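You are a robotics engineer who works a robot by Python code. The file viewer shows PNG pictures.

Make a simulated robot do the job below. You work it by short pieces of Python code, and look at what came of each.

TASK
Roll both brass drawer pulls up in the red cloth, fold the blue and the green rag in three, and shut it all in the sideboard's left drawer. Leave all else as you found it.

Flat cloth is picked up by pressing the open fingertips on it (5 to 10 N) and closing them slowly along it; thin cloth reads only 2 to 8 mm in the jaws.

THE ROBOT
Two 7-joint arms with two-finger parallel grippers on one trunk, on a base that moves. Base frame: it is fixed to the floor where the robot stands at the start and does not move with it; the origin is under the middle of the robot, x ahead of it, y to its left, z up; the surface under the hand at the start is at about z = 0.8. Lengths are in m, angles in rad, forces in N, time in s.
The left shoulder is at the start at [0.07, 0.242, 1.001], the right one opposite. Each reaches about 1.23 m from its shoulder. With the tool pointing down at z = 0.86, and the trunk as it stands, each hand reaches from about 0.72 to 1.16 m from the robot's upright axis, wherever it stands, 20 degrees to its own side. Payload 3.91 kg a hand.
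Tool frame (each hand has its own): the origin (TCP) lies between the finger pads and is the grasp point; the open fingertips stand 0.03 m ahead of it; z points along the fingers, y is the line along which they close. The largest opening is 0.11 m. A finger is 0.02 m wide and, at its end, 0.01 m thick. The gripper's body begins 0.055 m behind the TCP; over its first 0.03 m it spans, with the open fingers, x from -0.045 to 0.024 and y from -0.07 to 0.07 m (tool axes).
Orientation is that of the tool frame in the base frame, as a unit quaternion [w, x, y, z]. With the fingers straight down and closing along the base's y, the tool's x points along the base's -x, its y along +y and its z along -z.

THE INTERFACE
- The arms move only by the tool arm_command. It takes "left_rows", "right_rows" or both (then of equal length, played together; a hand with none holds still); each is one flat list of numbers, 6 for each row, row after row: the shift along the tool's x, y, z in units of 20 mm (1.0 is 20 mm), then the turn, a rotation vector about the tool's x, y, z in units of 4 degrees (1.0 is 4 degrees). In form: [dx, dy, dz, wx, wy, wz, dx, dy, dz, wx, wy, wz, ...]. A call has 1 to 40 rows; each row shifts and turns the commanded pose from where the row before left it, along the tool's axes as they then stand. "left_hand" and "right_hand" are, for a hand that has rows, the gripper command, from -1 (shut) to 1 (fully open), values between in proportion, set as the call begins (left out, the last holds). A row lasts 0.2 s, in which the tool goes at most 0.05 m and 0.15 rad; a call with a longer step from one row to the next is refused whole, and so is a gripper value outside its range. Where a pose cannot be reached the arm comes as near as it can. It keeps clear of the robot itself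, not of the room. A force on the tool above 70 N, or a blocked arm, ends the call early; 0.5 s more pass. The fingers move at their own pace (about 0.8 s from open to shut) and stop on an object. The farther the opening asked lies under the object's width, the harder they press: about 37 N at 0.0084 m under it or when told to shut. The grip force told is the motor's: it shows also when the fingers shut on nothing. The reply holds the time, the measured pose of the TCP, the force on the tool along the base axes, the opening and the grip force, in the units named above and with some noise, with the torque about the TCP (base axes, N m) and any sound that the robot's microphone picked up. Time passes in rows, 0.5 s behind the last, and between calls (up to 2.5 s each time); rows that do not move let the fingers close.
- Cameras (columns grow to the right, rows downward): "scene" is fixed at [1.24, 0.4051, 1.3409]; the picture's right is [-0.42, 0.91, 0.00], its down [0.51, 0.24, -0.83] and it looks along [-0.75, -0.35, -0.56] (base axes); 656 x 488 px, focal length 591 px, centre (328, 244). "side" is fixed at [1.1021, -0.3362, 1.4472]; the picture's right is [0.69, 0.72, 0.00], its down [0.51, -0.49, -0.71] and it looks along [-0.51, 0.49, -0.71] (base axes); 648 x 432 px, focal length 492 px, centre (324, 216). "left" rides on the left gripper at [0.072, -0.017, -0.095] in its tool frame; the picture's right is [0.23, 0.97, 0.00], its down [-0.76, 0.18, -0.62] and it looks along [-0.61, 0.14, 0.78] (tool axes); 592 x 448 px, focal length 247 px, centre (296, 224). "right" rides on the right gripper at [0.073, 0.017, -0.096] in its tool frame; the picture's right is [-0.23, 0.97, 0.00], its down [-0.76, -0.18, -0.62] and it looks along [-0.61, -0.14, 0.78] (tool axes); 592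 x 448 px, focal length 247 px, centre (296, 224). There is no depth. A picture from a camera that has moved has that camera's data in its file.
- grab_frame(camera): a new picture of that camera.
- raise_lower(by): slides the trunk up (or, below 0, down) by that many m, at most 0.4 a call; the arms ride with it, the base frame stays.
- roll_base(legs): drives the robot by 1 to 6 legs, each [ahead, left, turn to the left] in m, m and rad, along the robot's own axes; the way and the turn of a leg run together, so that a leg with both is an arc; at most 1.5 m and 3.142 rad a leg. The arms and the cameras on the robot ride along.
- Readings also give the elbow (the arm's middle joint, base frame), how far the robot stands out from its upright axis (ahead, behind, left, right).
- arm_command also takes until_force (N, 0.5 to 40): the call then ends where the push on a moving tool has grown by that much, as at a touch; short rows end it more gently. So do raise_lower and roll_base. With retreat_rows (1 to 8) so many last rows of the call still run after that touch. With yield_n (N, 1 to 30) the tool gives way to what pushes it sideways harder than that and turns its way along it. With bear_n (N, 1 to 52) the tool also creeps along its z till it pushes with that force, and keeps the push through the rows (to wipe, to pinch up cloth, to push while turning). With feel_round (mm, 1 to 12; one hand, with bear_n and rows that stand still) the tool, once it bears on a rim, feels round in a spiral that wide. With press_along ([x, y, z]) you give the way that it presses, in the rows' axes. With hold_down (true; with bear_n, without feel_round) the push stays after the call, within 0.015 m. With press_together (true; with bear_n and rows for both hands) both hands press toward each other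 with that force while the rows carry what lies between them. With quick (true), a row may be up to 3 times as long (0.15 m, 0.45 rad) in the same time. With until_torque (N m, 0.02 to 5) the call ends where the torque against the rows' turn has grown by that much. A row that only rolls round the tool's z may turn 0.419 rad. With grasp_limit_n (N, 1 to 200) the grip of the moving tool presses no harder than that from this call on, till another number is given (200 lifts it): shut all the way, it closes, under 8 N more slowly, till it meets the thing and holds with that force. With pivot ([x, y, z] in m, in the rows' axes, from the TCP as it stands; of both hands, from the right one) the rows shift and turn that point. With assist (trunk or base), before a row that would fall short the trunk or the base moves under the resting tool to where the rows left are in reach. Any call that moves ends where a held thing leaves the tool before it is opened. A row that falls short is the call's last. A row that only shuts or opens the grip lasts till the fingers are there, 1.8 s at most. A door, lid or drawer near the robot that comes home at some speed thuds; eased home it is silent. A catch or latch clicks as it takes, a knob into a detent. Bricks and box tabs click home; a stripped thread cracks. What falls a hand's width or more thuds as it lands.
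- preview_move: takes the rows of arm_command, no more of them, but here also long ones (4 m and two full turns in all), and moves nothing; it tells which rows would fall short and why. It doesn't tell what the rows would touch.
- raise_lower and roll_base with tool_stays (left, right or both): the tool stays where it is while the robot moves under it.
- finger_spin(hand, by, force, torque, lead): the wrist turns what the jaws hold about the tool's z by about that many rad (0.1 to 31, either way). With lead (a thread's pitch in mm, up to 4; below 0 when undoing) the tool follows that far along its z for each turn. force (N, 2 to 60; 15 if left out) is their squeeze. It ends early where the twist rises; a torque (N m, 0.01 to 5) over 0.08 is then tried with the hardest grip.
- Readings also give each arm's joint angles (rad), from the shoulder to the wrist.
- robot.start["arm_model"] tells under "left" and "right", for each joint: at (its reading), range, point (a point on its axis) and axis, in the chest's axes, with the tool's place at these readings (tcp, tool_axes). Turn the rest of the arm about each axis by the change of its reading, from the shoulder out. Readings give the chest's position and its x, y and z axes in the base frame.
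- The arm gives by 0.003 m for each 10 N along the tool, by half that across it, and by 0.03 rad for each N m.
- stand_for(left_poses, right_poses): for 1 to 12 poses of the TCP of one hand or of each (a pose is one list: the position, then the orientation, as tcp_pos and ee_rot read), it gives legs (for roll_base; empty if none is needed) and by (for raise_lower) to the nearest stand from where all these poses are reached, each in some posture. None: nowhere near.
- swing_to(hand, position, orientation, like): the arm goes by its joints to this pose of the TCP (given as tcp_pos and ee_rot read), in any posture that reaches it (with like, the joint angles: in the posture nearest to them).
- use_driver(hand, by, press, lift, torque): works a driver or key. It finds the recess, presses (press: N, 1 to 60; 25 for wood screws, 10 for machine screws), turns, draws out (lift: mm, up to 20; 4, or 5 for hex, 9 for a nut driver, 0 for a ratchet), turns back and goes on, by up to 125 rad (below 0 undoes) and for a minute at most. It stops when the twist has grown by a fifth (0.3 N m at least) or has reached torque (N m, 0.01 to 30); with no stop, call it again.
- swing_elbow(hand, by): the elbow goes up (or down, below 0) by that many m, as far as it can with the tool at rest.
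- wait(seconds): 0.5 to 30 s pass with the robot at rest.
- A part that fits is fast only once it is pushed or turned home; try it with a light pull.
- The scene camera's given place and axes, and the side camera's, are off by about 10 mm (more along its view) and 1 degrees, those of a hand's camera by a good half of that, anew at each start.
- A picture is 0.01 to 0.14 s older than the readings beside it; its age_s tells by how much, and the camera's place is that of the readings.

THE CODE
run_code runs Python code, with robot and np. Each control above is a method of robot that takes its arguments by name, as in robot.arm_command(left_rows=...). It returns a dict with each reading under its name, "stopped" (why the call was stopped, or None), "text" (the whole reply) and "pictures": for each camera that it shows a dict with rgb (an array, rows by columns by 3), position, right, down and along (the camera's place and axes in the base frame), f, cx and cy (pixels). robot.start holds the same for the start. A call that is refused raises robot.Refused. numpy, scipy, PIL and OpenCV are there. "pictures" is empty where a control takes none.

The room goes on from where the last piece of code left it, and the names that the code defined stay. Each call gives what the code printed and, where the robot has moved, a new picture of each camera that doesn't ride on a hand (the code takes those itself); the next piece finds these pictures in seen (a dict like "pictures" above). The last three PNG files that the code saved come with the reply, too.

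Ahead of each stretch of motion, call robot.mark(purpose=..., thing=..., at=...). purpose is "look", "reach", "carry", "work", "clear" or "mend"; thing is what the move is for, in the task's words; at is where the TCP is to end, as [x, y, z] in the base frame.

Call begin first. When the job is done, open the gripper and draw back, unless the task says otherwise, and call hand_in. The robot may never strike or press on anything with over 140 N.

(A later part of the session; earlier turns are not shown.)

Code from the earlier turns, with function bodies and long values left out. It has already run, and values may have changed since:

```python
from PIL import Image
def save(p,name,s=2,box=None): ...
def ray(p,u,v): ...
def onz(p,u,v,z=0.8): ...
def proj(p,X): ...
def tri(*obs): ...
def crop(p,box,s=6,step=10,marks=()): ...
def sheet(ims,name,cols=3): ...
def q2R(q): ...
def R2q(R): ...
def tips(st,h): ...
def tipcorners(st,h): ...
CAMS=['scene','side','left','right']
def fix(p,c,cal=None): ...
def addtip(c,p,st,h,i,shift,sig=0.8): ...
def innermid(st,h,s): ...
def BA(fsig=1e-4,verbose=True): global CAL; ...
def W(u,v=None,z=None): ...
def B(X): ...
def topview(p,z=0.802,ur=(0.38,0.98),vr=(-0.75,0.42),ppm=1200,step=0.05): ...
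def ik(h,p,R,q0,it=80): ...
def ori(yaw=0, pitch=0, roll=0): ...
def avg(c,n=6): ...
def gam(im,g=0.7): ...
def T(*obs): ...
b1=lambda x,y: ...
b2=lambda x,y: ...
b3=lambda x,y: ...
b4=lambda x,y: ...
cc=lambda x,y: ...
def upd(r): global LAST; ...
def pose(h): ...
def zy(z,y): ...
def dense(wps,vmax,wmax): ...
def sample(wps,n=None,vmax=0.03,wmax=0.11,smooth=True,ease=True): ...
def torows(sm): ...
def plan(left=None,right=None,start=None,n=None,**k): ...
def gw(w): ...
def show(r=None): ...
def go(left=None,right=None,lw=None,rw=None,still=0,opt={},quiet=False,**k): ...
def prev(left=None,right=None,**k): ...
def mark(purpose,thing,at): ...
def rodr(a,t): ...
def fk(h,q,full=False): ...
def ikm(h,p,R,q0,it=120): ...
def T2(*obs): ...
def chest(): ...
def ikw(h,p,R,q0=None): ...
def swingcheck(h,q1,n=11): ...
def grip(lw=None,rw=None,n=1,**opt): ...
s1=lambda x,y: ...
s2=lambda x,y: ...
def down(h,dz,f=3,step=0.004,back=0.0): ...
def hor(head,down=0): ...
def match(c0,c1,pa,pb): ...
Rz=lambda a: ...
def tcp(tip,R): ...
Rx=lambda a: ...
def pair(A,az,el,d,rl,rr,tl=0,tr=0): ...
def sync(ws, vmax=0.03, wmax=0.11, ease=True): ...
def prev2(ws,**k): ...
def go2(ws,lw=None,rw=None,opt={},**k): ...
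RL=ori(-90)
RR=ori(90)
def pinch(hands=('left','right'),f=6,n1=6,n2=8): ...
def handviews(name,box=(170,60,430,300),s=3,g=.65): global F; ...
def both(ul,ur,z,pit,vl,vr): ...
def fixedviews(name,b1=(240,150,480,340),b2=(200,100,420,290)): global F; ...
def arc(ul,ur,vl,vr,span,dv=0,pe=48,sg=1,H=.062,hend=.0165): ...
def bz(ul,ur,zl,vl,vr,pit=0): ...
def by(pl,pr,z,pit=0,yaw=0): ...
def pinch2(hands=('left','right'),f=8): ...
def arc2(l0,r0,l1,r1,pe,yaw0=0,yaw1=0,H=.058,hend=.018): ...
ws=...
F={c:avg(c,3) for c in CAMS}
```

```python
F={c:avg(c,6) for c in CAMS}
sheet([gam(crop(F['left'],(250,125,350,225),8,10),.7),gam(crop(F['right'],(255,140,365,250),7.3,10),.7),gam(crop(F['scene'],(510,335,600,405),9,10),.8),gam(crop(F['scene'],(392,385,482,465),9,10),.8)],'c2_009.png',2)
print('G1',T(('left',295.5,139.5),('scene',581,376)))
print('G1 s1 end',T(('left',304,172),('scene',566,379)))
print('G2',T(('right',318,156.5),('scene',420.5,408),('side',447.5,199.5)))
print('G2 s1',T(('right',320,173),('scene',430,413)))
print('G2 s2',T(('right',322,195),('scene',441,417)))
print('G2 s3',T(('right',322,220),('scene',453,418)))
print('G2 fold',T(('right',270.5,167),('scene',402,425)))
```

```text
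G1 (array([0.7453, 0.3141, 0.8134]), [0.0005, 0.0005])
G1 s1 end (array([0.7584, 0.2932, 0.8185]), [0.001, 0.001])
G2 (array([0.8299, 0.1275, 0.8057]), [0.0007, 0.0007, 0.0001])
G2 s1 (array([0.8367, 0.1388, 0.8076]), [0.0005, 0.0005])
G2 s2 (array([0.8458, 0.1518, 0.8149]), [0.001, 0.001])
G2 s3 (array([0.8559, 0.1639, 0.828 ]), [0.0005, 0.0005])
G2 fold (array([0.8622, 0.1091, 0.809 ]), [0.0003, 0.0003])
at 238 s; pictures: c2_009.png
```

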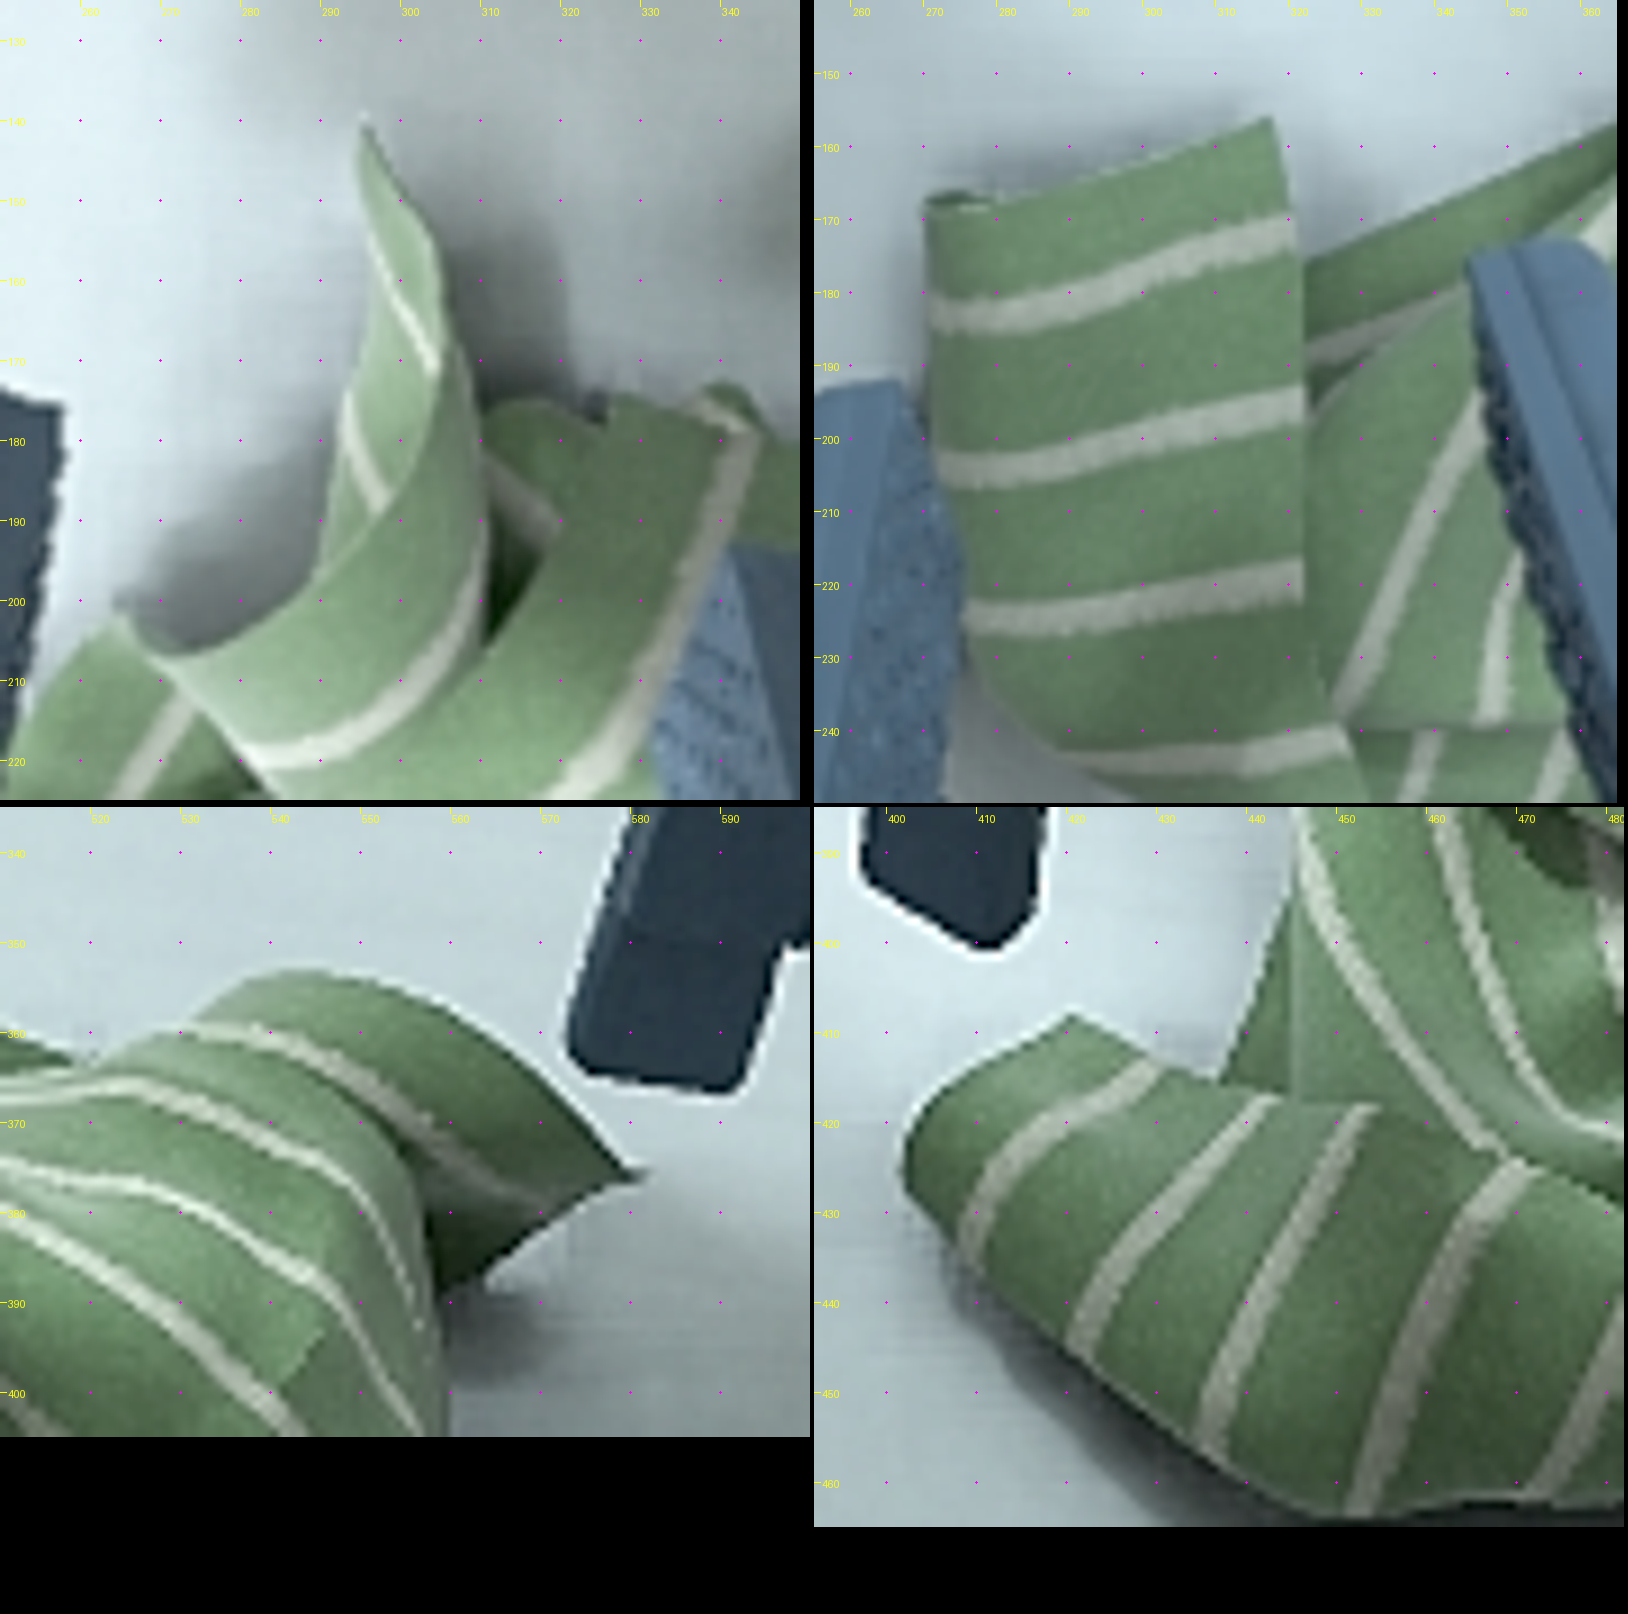

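```python
for px in [(322,175.5),(345,166),(365,157)]: print(B(onz(F['right'],*px,0.803)))
print(T(('right',322,175.5),('scene',437,415.5)))
def foot(p,R,w):
    t=p+.03*R[:,2];o=[]
    for s in(1,-1):
        for a in(-.01,.01):
            for b in(w/2,w/2+.01): o.append(t+a*R[:,0]+s*b*R[:,1])
    return o
gl=tcp((0.751,0.306,0.803),RL);gr=tcp((0.8485,0.123,0.802),Rz(-29)@RR)
ims=[]
for c,g,w,box in(('left',gl,.042,(240,110,360,230)),('right',gr,.05,(240,120,360,240))):
    ims.append(gam(crop(F[c],box,6,10,marks=[proj(F[c],W(x)) for x in foot(*g,w)]),.7))
sheet(ims,'c2_010.png',2)
```

```text
[0.8378 0.1443 0.803 ]
[0.8188 0.1497 0.803 ]
[0.8027 0.1538 0.803 ]
(array([0.8371, 0.1452, 0.8044]), [0.0015, 0.0015])
at 238 s; pictures: c2_010.png
```

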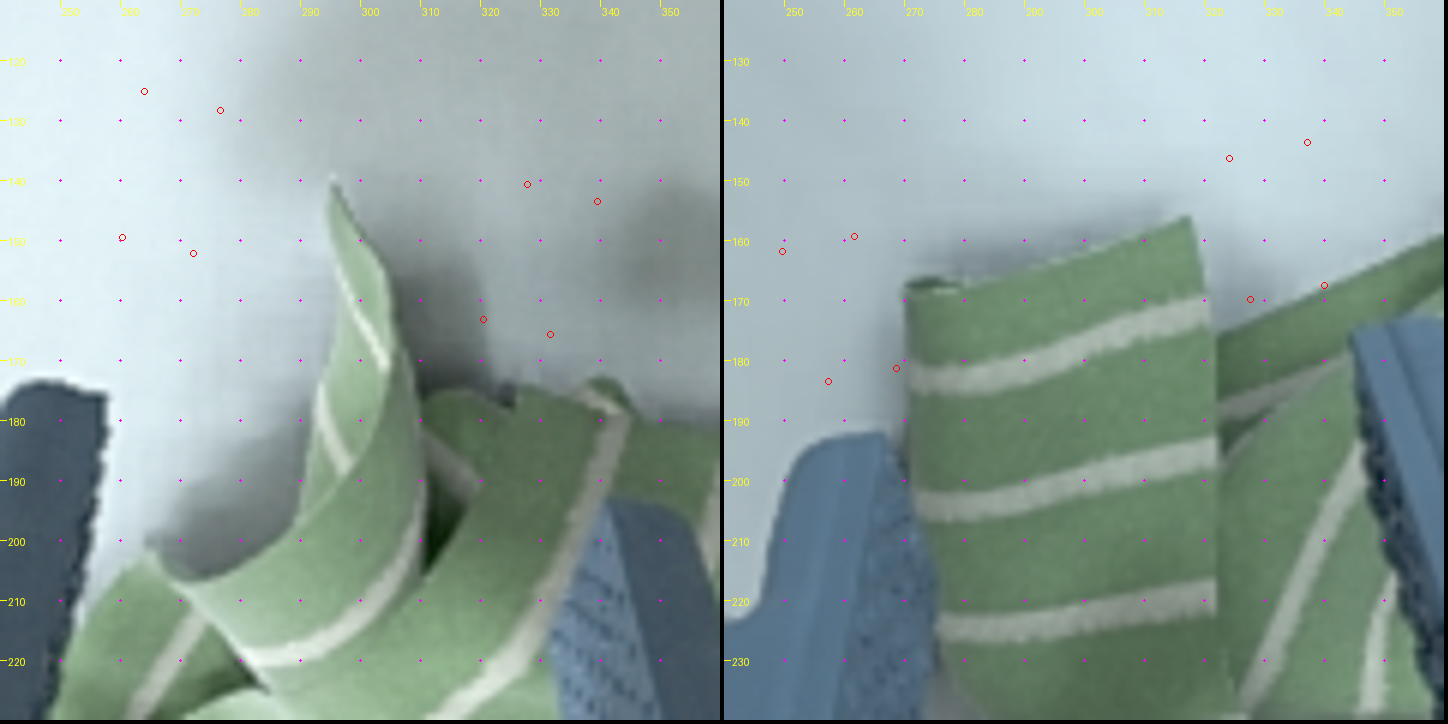

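```python
mark('reach','green rag',(0.7515,0.304,0.833))
# the arms stand ~3 mm short of the last aim, so start from measured poses
gl=tcp((0.7515,0.304,0.8035),RL);gr=tcp((0.8495,0.123,0.8025),Rz(-29)@RR)
ws=[(tcp((0.7515,0.304,0.84),RL),tcp((0.8495,0.123,0.835),Rz(-29)@RR)),(gl,gr)]
r=go2(ws,lw=0.04,rw=0.052,vmax=.012)
handviews('c2_011.png',(190,90,420,280),3.4)
```

```text
rows 7
left p [0.752  0.3036 0.8344] z [-0.  0. -1.] y [ 1.   -0.01 -0.  ] F [-0.3  0.4  0. ] w 0.0403 g 0.1 q [ 1.35  0.98 -1.7   1.6   1.42 -1.26 -0.93] elb [0.34 0.55 1.19]
right p [0.8498 0.1228 0.8326] z [ 0. -0. -1.] y [-0.87  0.49 -0.  ] F [-0.2  0.1 -0.1] w 0.0522 g 0.0 q [ 1.45 -0.13 -1.92  0.86  1.69 -1.23 -0.06] elb [ 0.55 -0.26  1.19]
  > left joints allow a turn about the tool's z of: [1.92, -4.014]
  > right joints allow a turn about the tool's z of: [3.142, -2.793]
at 241 s; pictures: scene, side, c2_011.png
```

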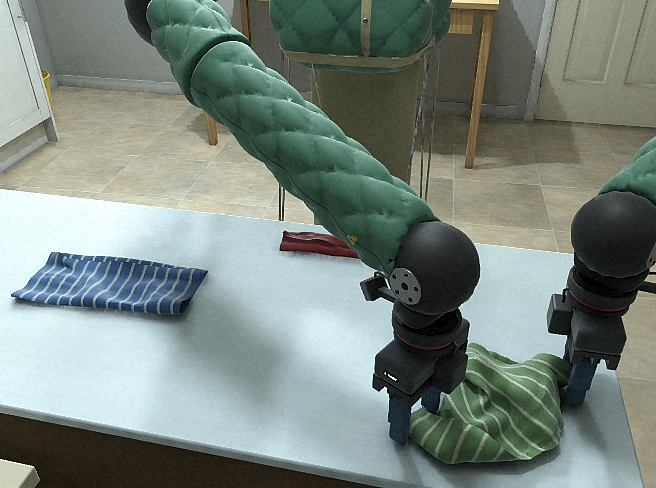

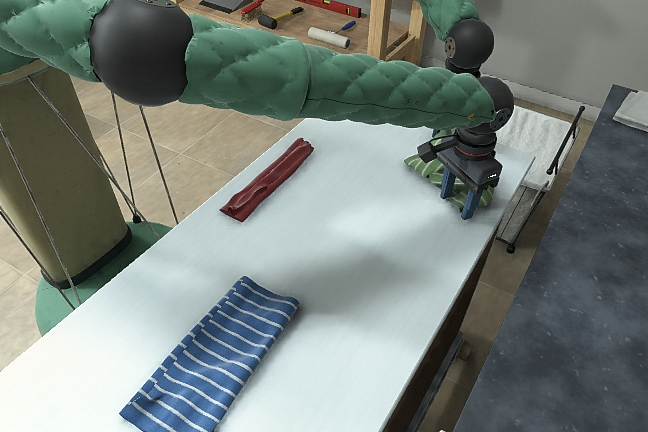

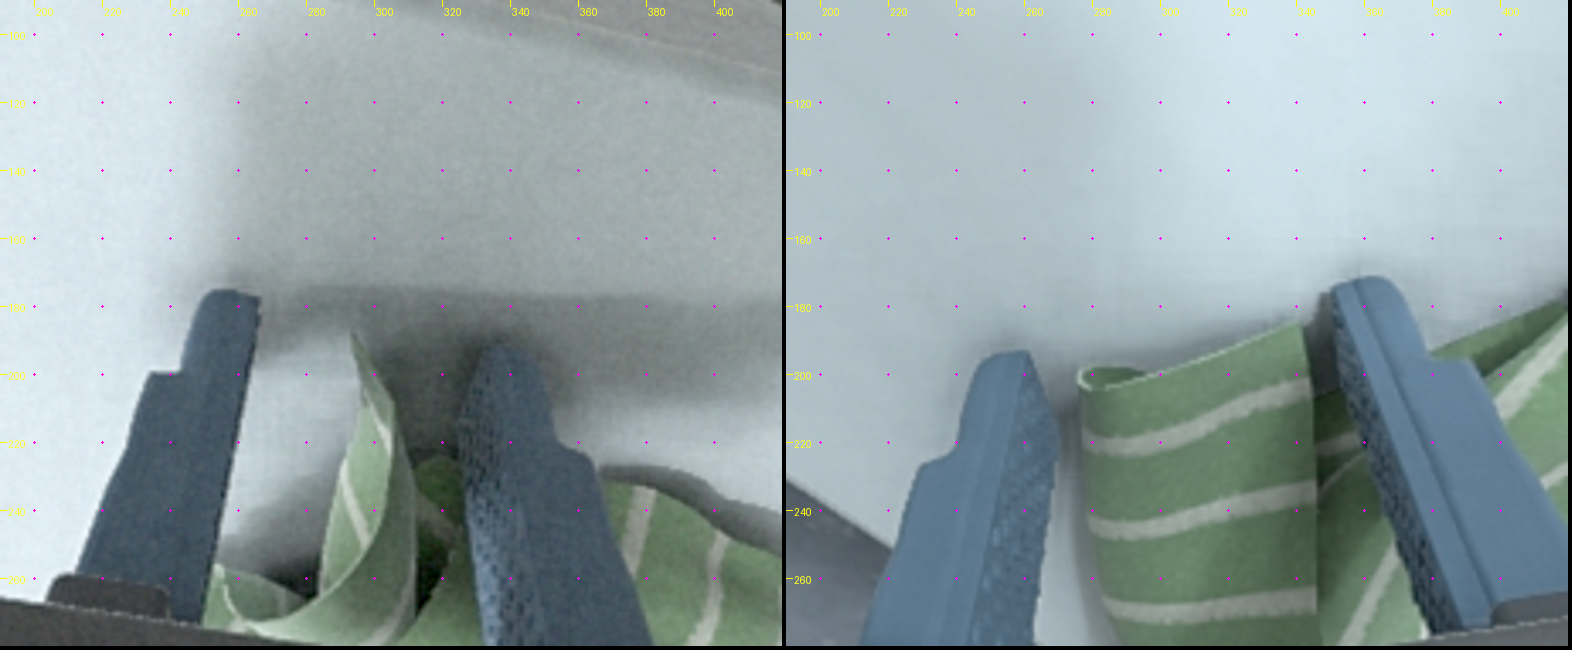

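```python
r=grip(0,0,n=7,grasp_limit_n=25)
handviews('c2_012.png',(190,90,420,280),3.4)
```

```text
left p [0.7521 0.3035 0.8343] z [-0.  0. -1.] y [ 1.   -0.01 -0.  ] F [-0.5  0.3  0.2] w 0.0018 g 22.4 q [ 1.35  0.98 -1.7   1.6   1.42 -1.26 -0.94] elb [0.34 0.55 1.19]
right p [0.8497 0.1231 0.8324] z [-0.01  0.   -1.  ] y [-0.87  0.49  0.01] F [0.  0.2 0.1] w 0.0024 g 22.7 q [ 1.44 -0.13 -1.92  0.86  1.69 -1.23 -0.07] elb [ 0.55 -0.26  1.19]
  > left joints allow a turn about the tool's z of: [1.92, -4.014]
  > right joints allow a turn about the tool's z of: [3.142, -2.793]
at 244 s; pictures: scene, side, c2_012.png
```

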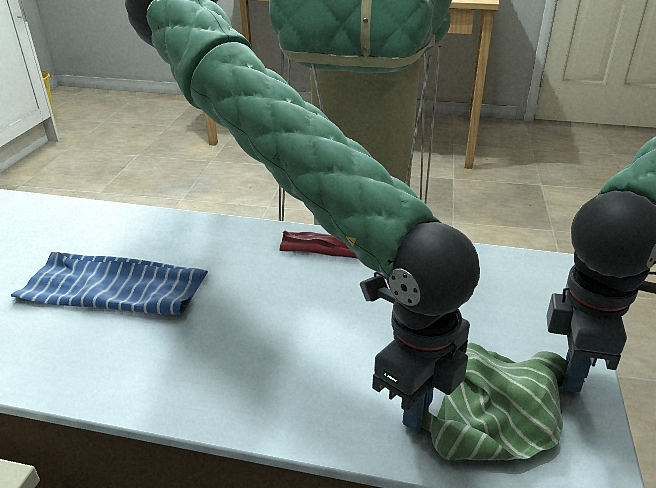

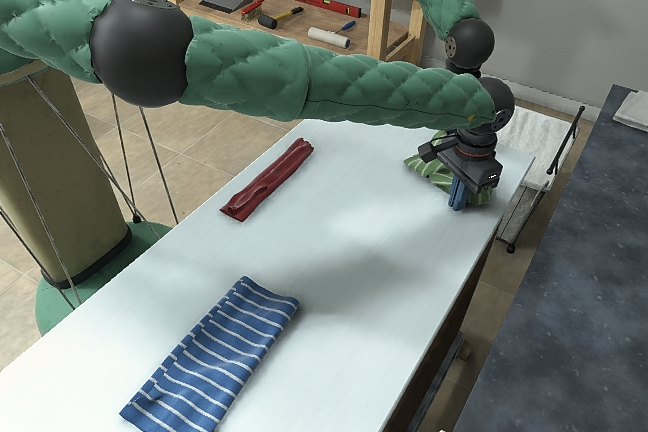

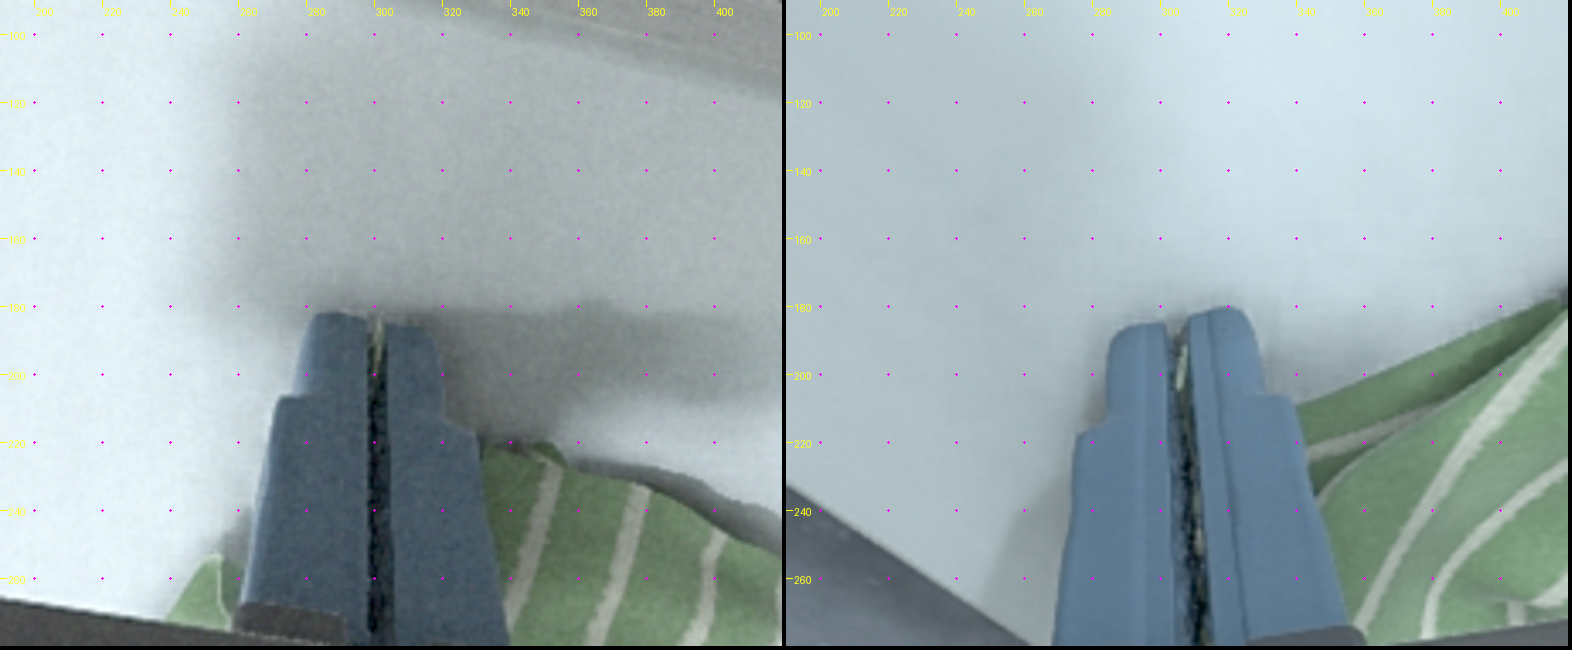

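```python
ws=[(tcp((0.757,0.302,0.86),Rz(5)@ori(-90,3)),tcp((0.843,0.118,0.86),Rz(-18)@ori(90,3))),
    (tcp((0.795,0.292,1.0),Rz(4)@ori(-90,15)),tcp((0.835,0.085,1.0),Rz(-5)@ori(90,15))),
    (tcp((0.84,0.285,1.17),ori(-90,28)),tcp((0.84,0.060,1.17),ori(90,28)))]
prev2(ws,vmax=.03)
```

```text
14 rows; tip distance [0.203 0.225] every row is in reach
at 244 s; pictures: scene, side
```

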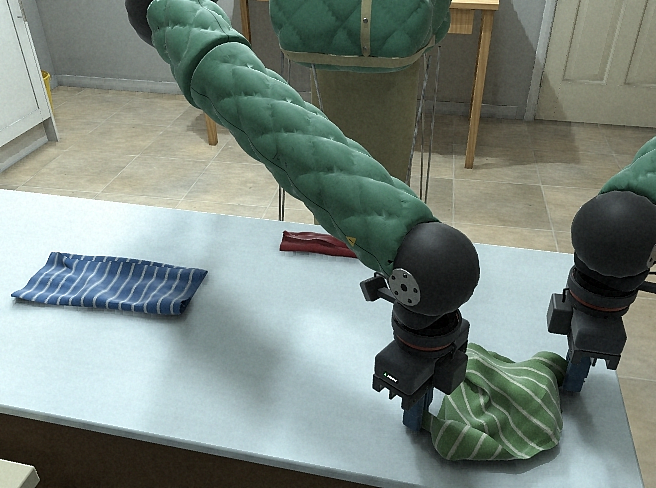

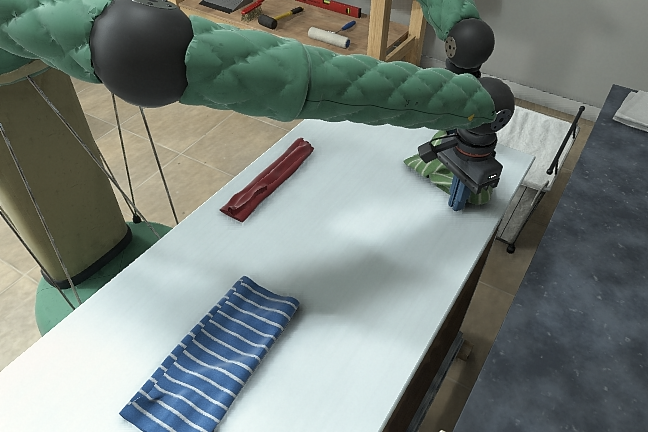

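```python
mark('work','green rag',(0.826,0.285,1.196))
r=go2(ws,vmax=.03)
F={c:avg(c,2) for c in CAMS}
sheet([gam(Image.fromarray(F[c]['rgb']),.8) for c in CAMS],'c2_013.png',2)
```

```text
rows 14
left p [0.8238 0.2838 1.1961] z [ 0.47  0.01 -0.88] y [ 0.88 -0.    0.47] F [-0.3  0.5 -0.3] w 0.0018 g 22.1 q [ 1.7   1.04 -1.54  1.75  1.32 -1.32 -0.84] elb [0.32 0.57 1.31]
right p [0.8237 0.0594 1.1972] z [ 0.47 -0.   -0.88] y [-0.88 -0.   -0.47] F [ 0.7  0.8 -0.9] w 0.0024 g 23.1 q [ 1.95  0.14 -1.87  1.48  1.47 -1.24 -0.19] elb [ 0.53 -0.4   1.46]
  > left joints allow a turn about the tool's z of: [2.094, -3.84]
  > right joints allow a turn about the tool's z of: [3.142, -2.793]
at 248 s; pictures: scene, side, c2_013.png
```

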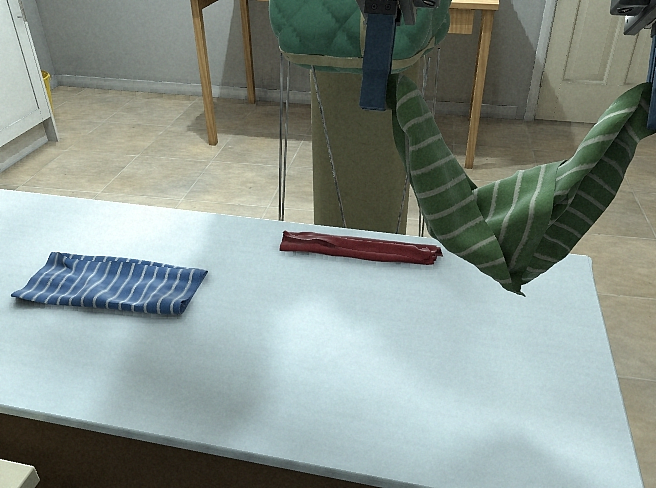

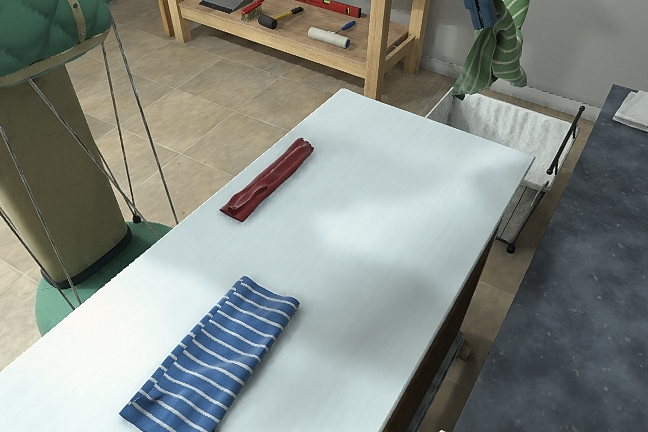

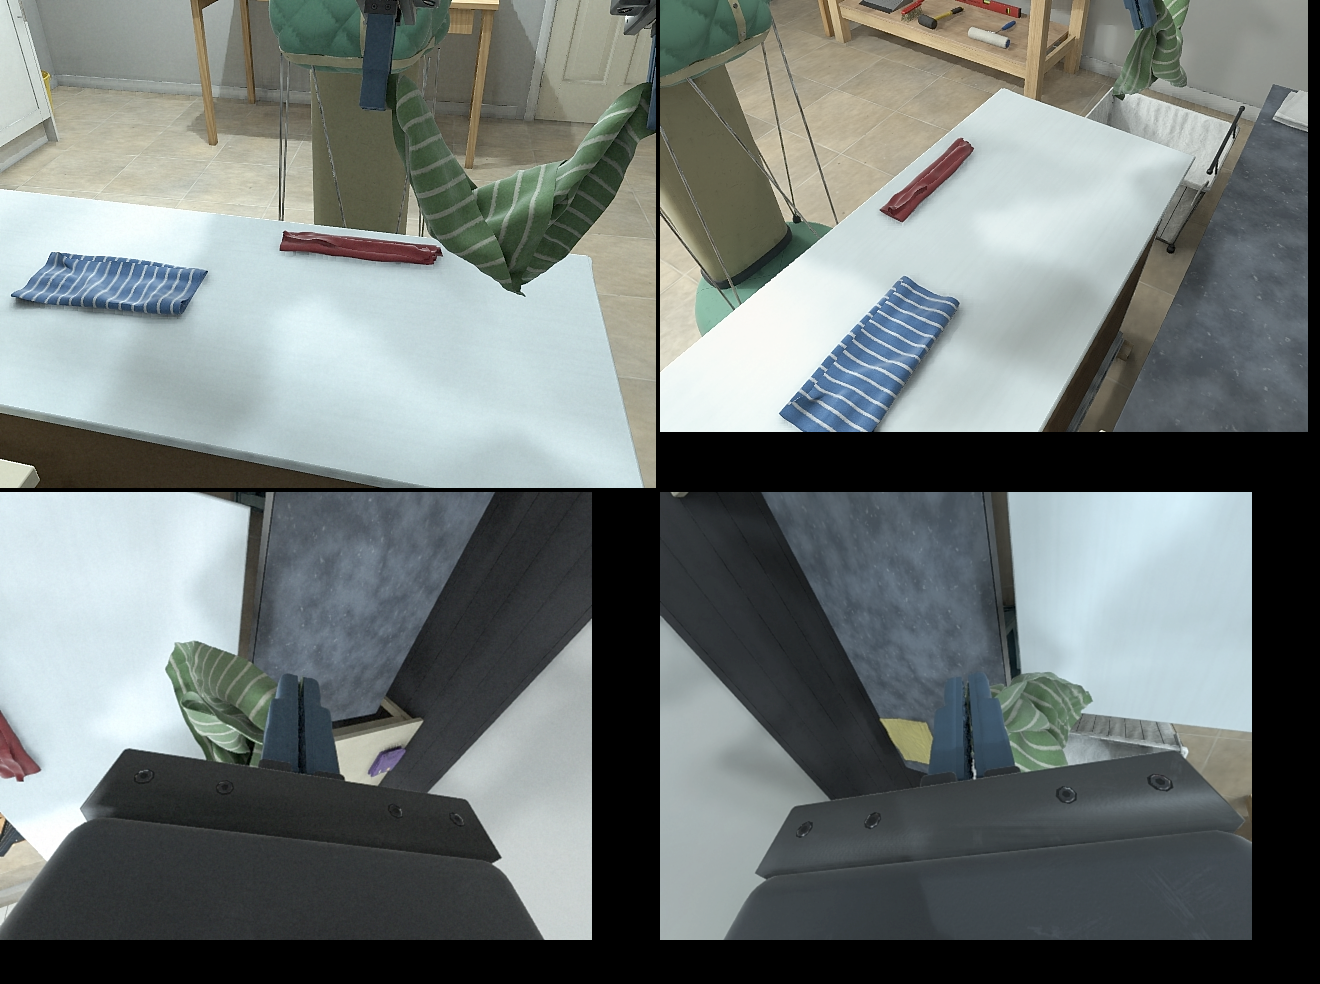

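```python
F={c:avg(c,6) for c in CAMS}
sheet([gam(crop(F['scene'],(350,50,656,310),4,20),.6)],'c2_014.png',1)
sheet([gam(crop(F['side'],(440,0,550,110),6,10),.7),gam(crop(F['left'],(150,140,300,290),4.4,20),.7),gam(crop(F['right'],(300,160,450,290),4.4,20),.7)],'c2_015.png',3)
```

```text
at 248 s; pictures: c2_014.png, c2_015.png
```

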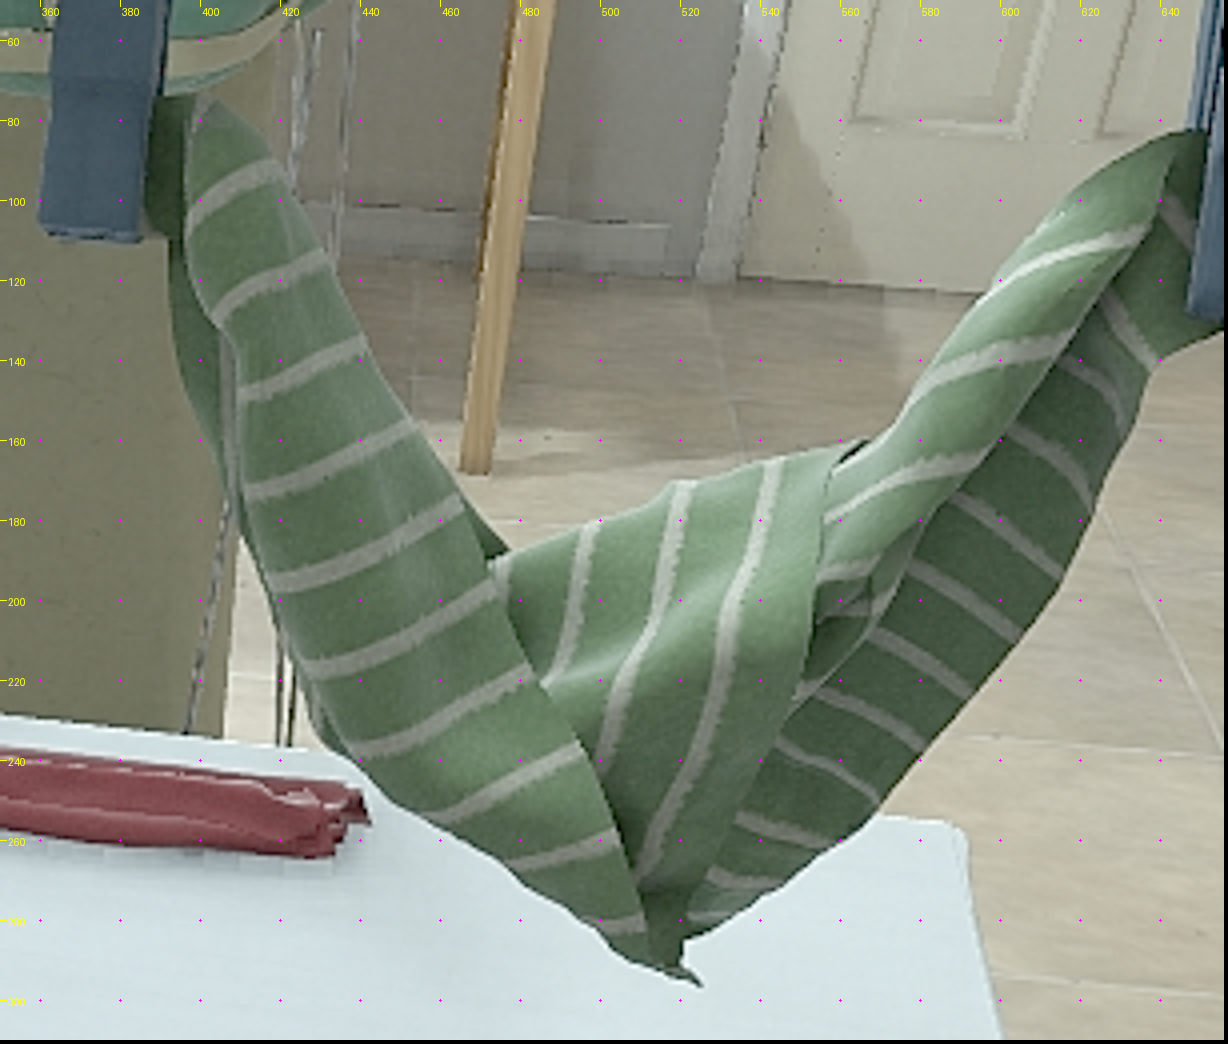

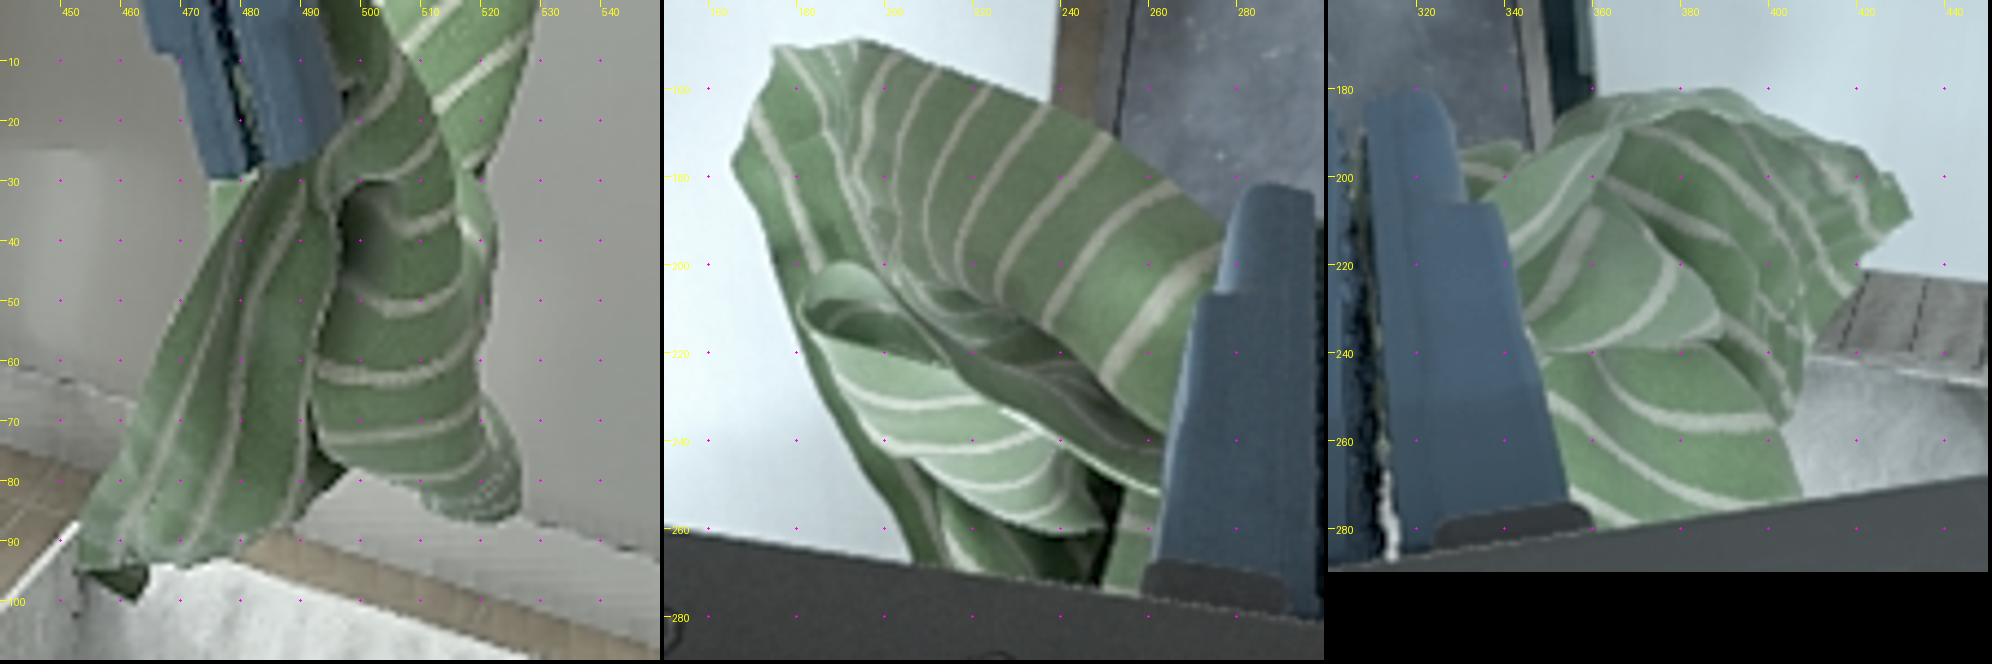

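```python
mark('work','green rag',(0.75,0.255,1.12))
r=go2([(tcp((0.76,0.255,1.10),ori(-90,15)),tcp((0.76,-0.065,1.10),ori(90,15)))],vmax=.025)
F={c:avg(c,3) for c in CAMS}
sheet([gam(crop(F['scene'],(200,70,620,380),2.4,20),.65),gam(crop(F['side'],(320,0,540,190),3.9,20),.7),gam(crop(F['left'],(130,80,400,300),3.3,20),.7),gam(crop(F['right'],(210,80,480,300),3.3,20),.7)],'c2_016.png',2)
```

```text
rows 8
left p [0.7528 0.2554 1.1288] z [ 0.26 -0.   -0.97] y [ 0.97 -0.    0.26] F [-0.5  0.1 -0.2] w 0.0018 g 22.5 q [ 1.64  1.06 -1.57  1.86  1.43 -1.44 -0.78] elb [0.31 0.58 1.29]
right p [ 0.7524 -0.0643  1.1289] z [ 0.26 -0.   -0.97] y [-0.97 -0.   -0.26] F [ 0.3  1.1 -0.6] w 0.0024 g 22.7 q [ 1.91  0.37 -1.9   1.73  1.58 -1.26 -0.22] elb [ 0.52 -0.52  1.43]
  > left joints allow a turn about the tool's z of: [2.094, -3.84]
  > right joints allow a turn about the tool's z of: [3.491, -2.618]
at 251 s; pictures: scene, side
```

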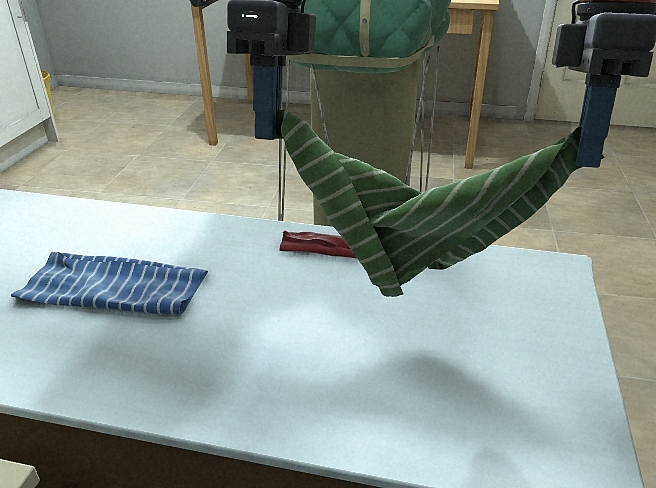

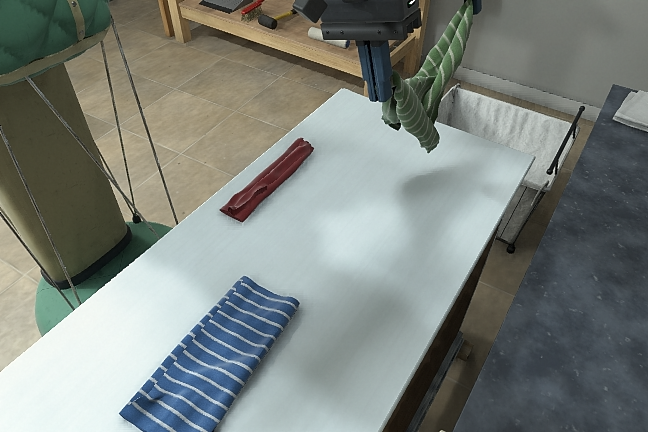

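```python
F={c:avg(c,4) for c in CAMS}
sheet([gam(crop(F['scene'],(250,90,620,320),3.6,20),.6)],'c2_017.png',1)
sheet([gam(crop(F['side'],(350,0,490,170),4.5,20),.7),gam(crop(F['left'],(150,120,330,290),4,20),.7),gam(crop(F['right'],(280,120,460,290),4,20),.7)],'c2_018.png',3)
```

```text
at 251 s; pictures: c2_017.png
```

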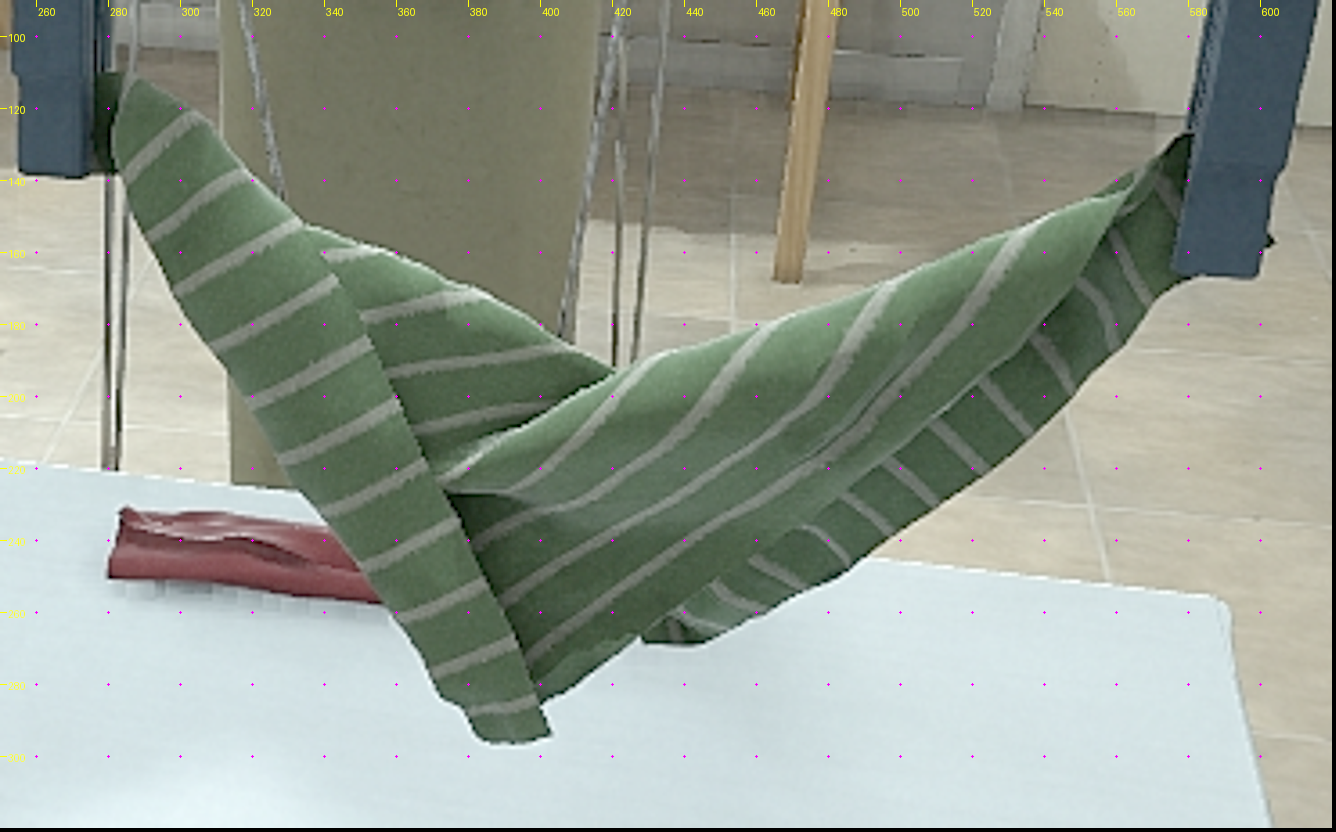

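```python
import os,time
print(os.getcwd(), len(os.listdir('.')), sorted(f for f in os.listdir('.') if f.startswith('c2_')))
print(sum(os.path.getsize(f) for f in os.listdir('.') if os.path.isfile(f))/1e6, [ (f,os.path.getsize(f)) for f in ('c2_016.png','c2_017.png','c2_018.png') if os.path.exists(f)])
sheet([gam(crop(F['side'],(350,0,490,170),3.6,20),.7),gam(crop(F['left'],(150,120,330,290),3.4,20),.7),gam(crop(F['right'],(280,120,460,290),3.4,20),.7)],'c2_019.png',3)
```

```text
/workdir/runs/start0 81 ['c2_001.png', 'c2_002.png', 'c2_003.png', 'c2_004.png', 'c2_005.png', 'c2_006.png', 'c2_007.png', 'c2_008.png', 'c2_009.png', 'c2_010.png', 'c2_011.png', 'c2_012.png', 'c2_013.png', 'c2_014.png', 'c2_015.png', 'c2_016.png', 'c2_017.png', 'c2_018.png']
74.809157 [('c2_016.png', 1842330), ('c2_017.png', 854545), ('c2_018.png', 816392)]
at 251 s; pictures: c2_019.png
```

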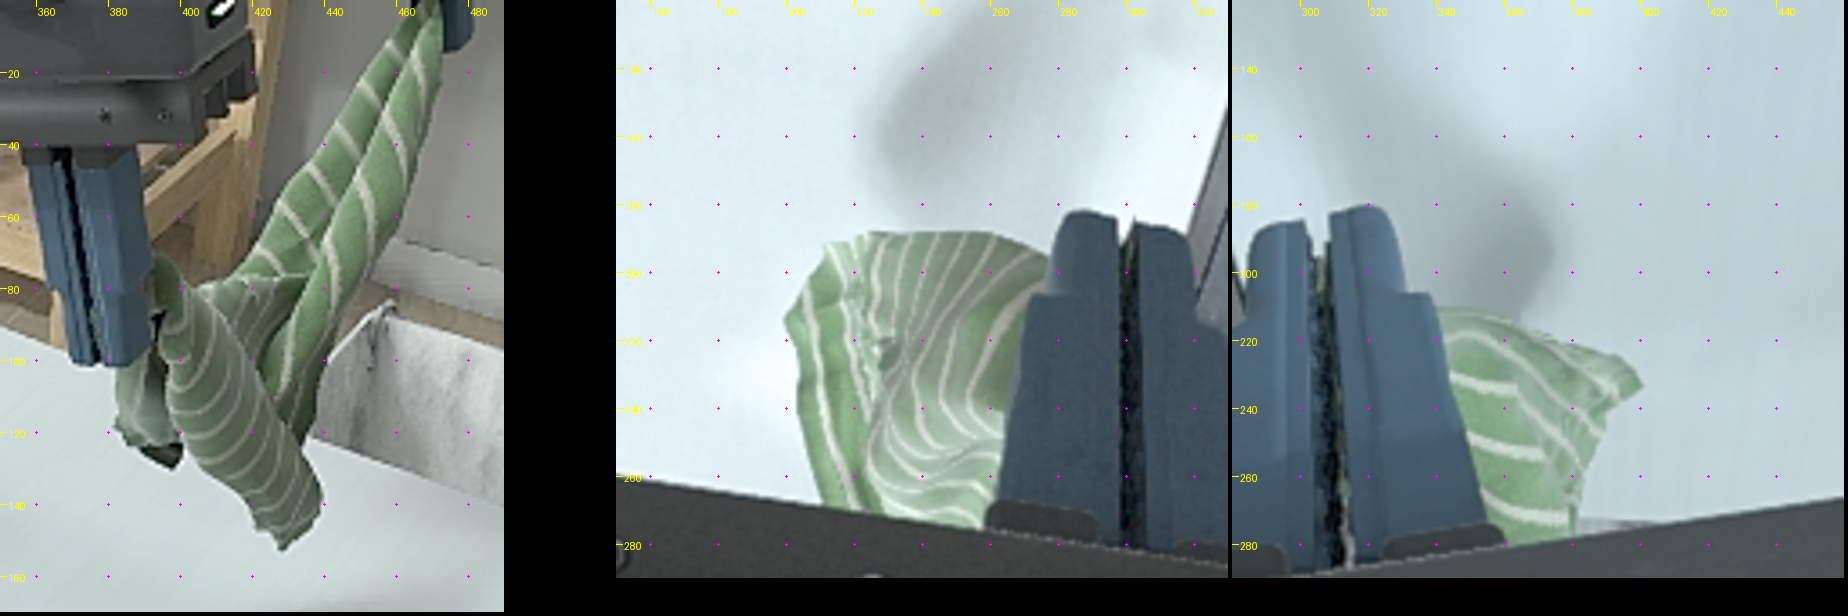

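```python
mark('work','green rag',(0.76,-0.115,1.10))
r=go2([(tcp((0.76,0.27,1.07),ori(-90,5)),tcp((0.76,-0.115,1.07),ori(90,5)))],vmax=.012)
F={c:avg(c,3) for c in CAMS}
sheet([gam(crop(F['scene'],(190,110,620,350),3.2,20),.6)],'c2_020.png',1)
sheet([gam(crop(F['side'],(330,0,500,200),3.4,20),.7),gam(crop(F['left'],(180,120,360,290),3.4,20),.7),gam(crop(F['right'],(250,120,430,290),3.4,20),.7)],'c2_021.png',3)
```

```text
rows 6
left p [0.7567 0.2695 1.1009] z [ 0.09 -0.01 -1.  ] y [ 1.   -0.    0.09] F [-0.6 -0.2  0. ] w 0.0018 g 22.3 q [ 1.62  1.03 -1.58  1.76  1.54 -1.52 -0.85] elb [0.33 0.57 1.28]
right p [ 0.7581 -0.115   1.0989] z [ 0.09  0.   -1.  ] y [-1.   -0.   -0.09] F [ 0.1  1.  -0.5] w 0.0024 g 22.9 q [ 1.85  0.44 -1.89  1.69  1.71 -1.31 -0.36] elb [ 0.51 -0.56  1.4 ]
  > left joints allow a turn about the tool's z of: [2.094, -3.84]
  > right joints allow a turn about the tool's z of: [3.665, -2.618]
at 254 s; pictures: scene, side, c2_020.png, c2_021.png
```

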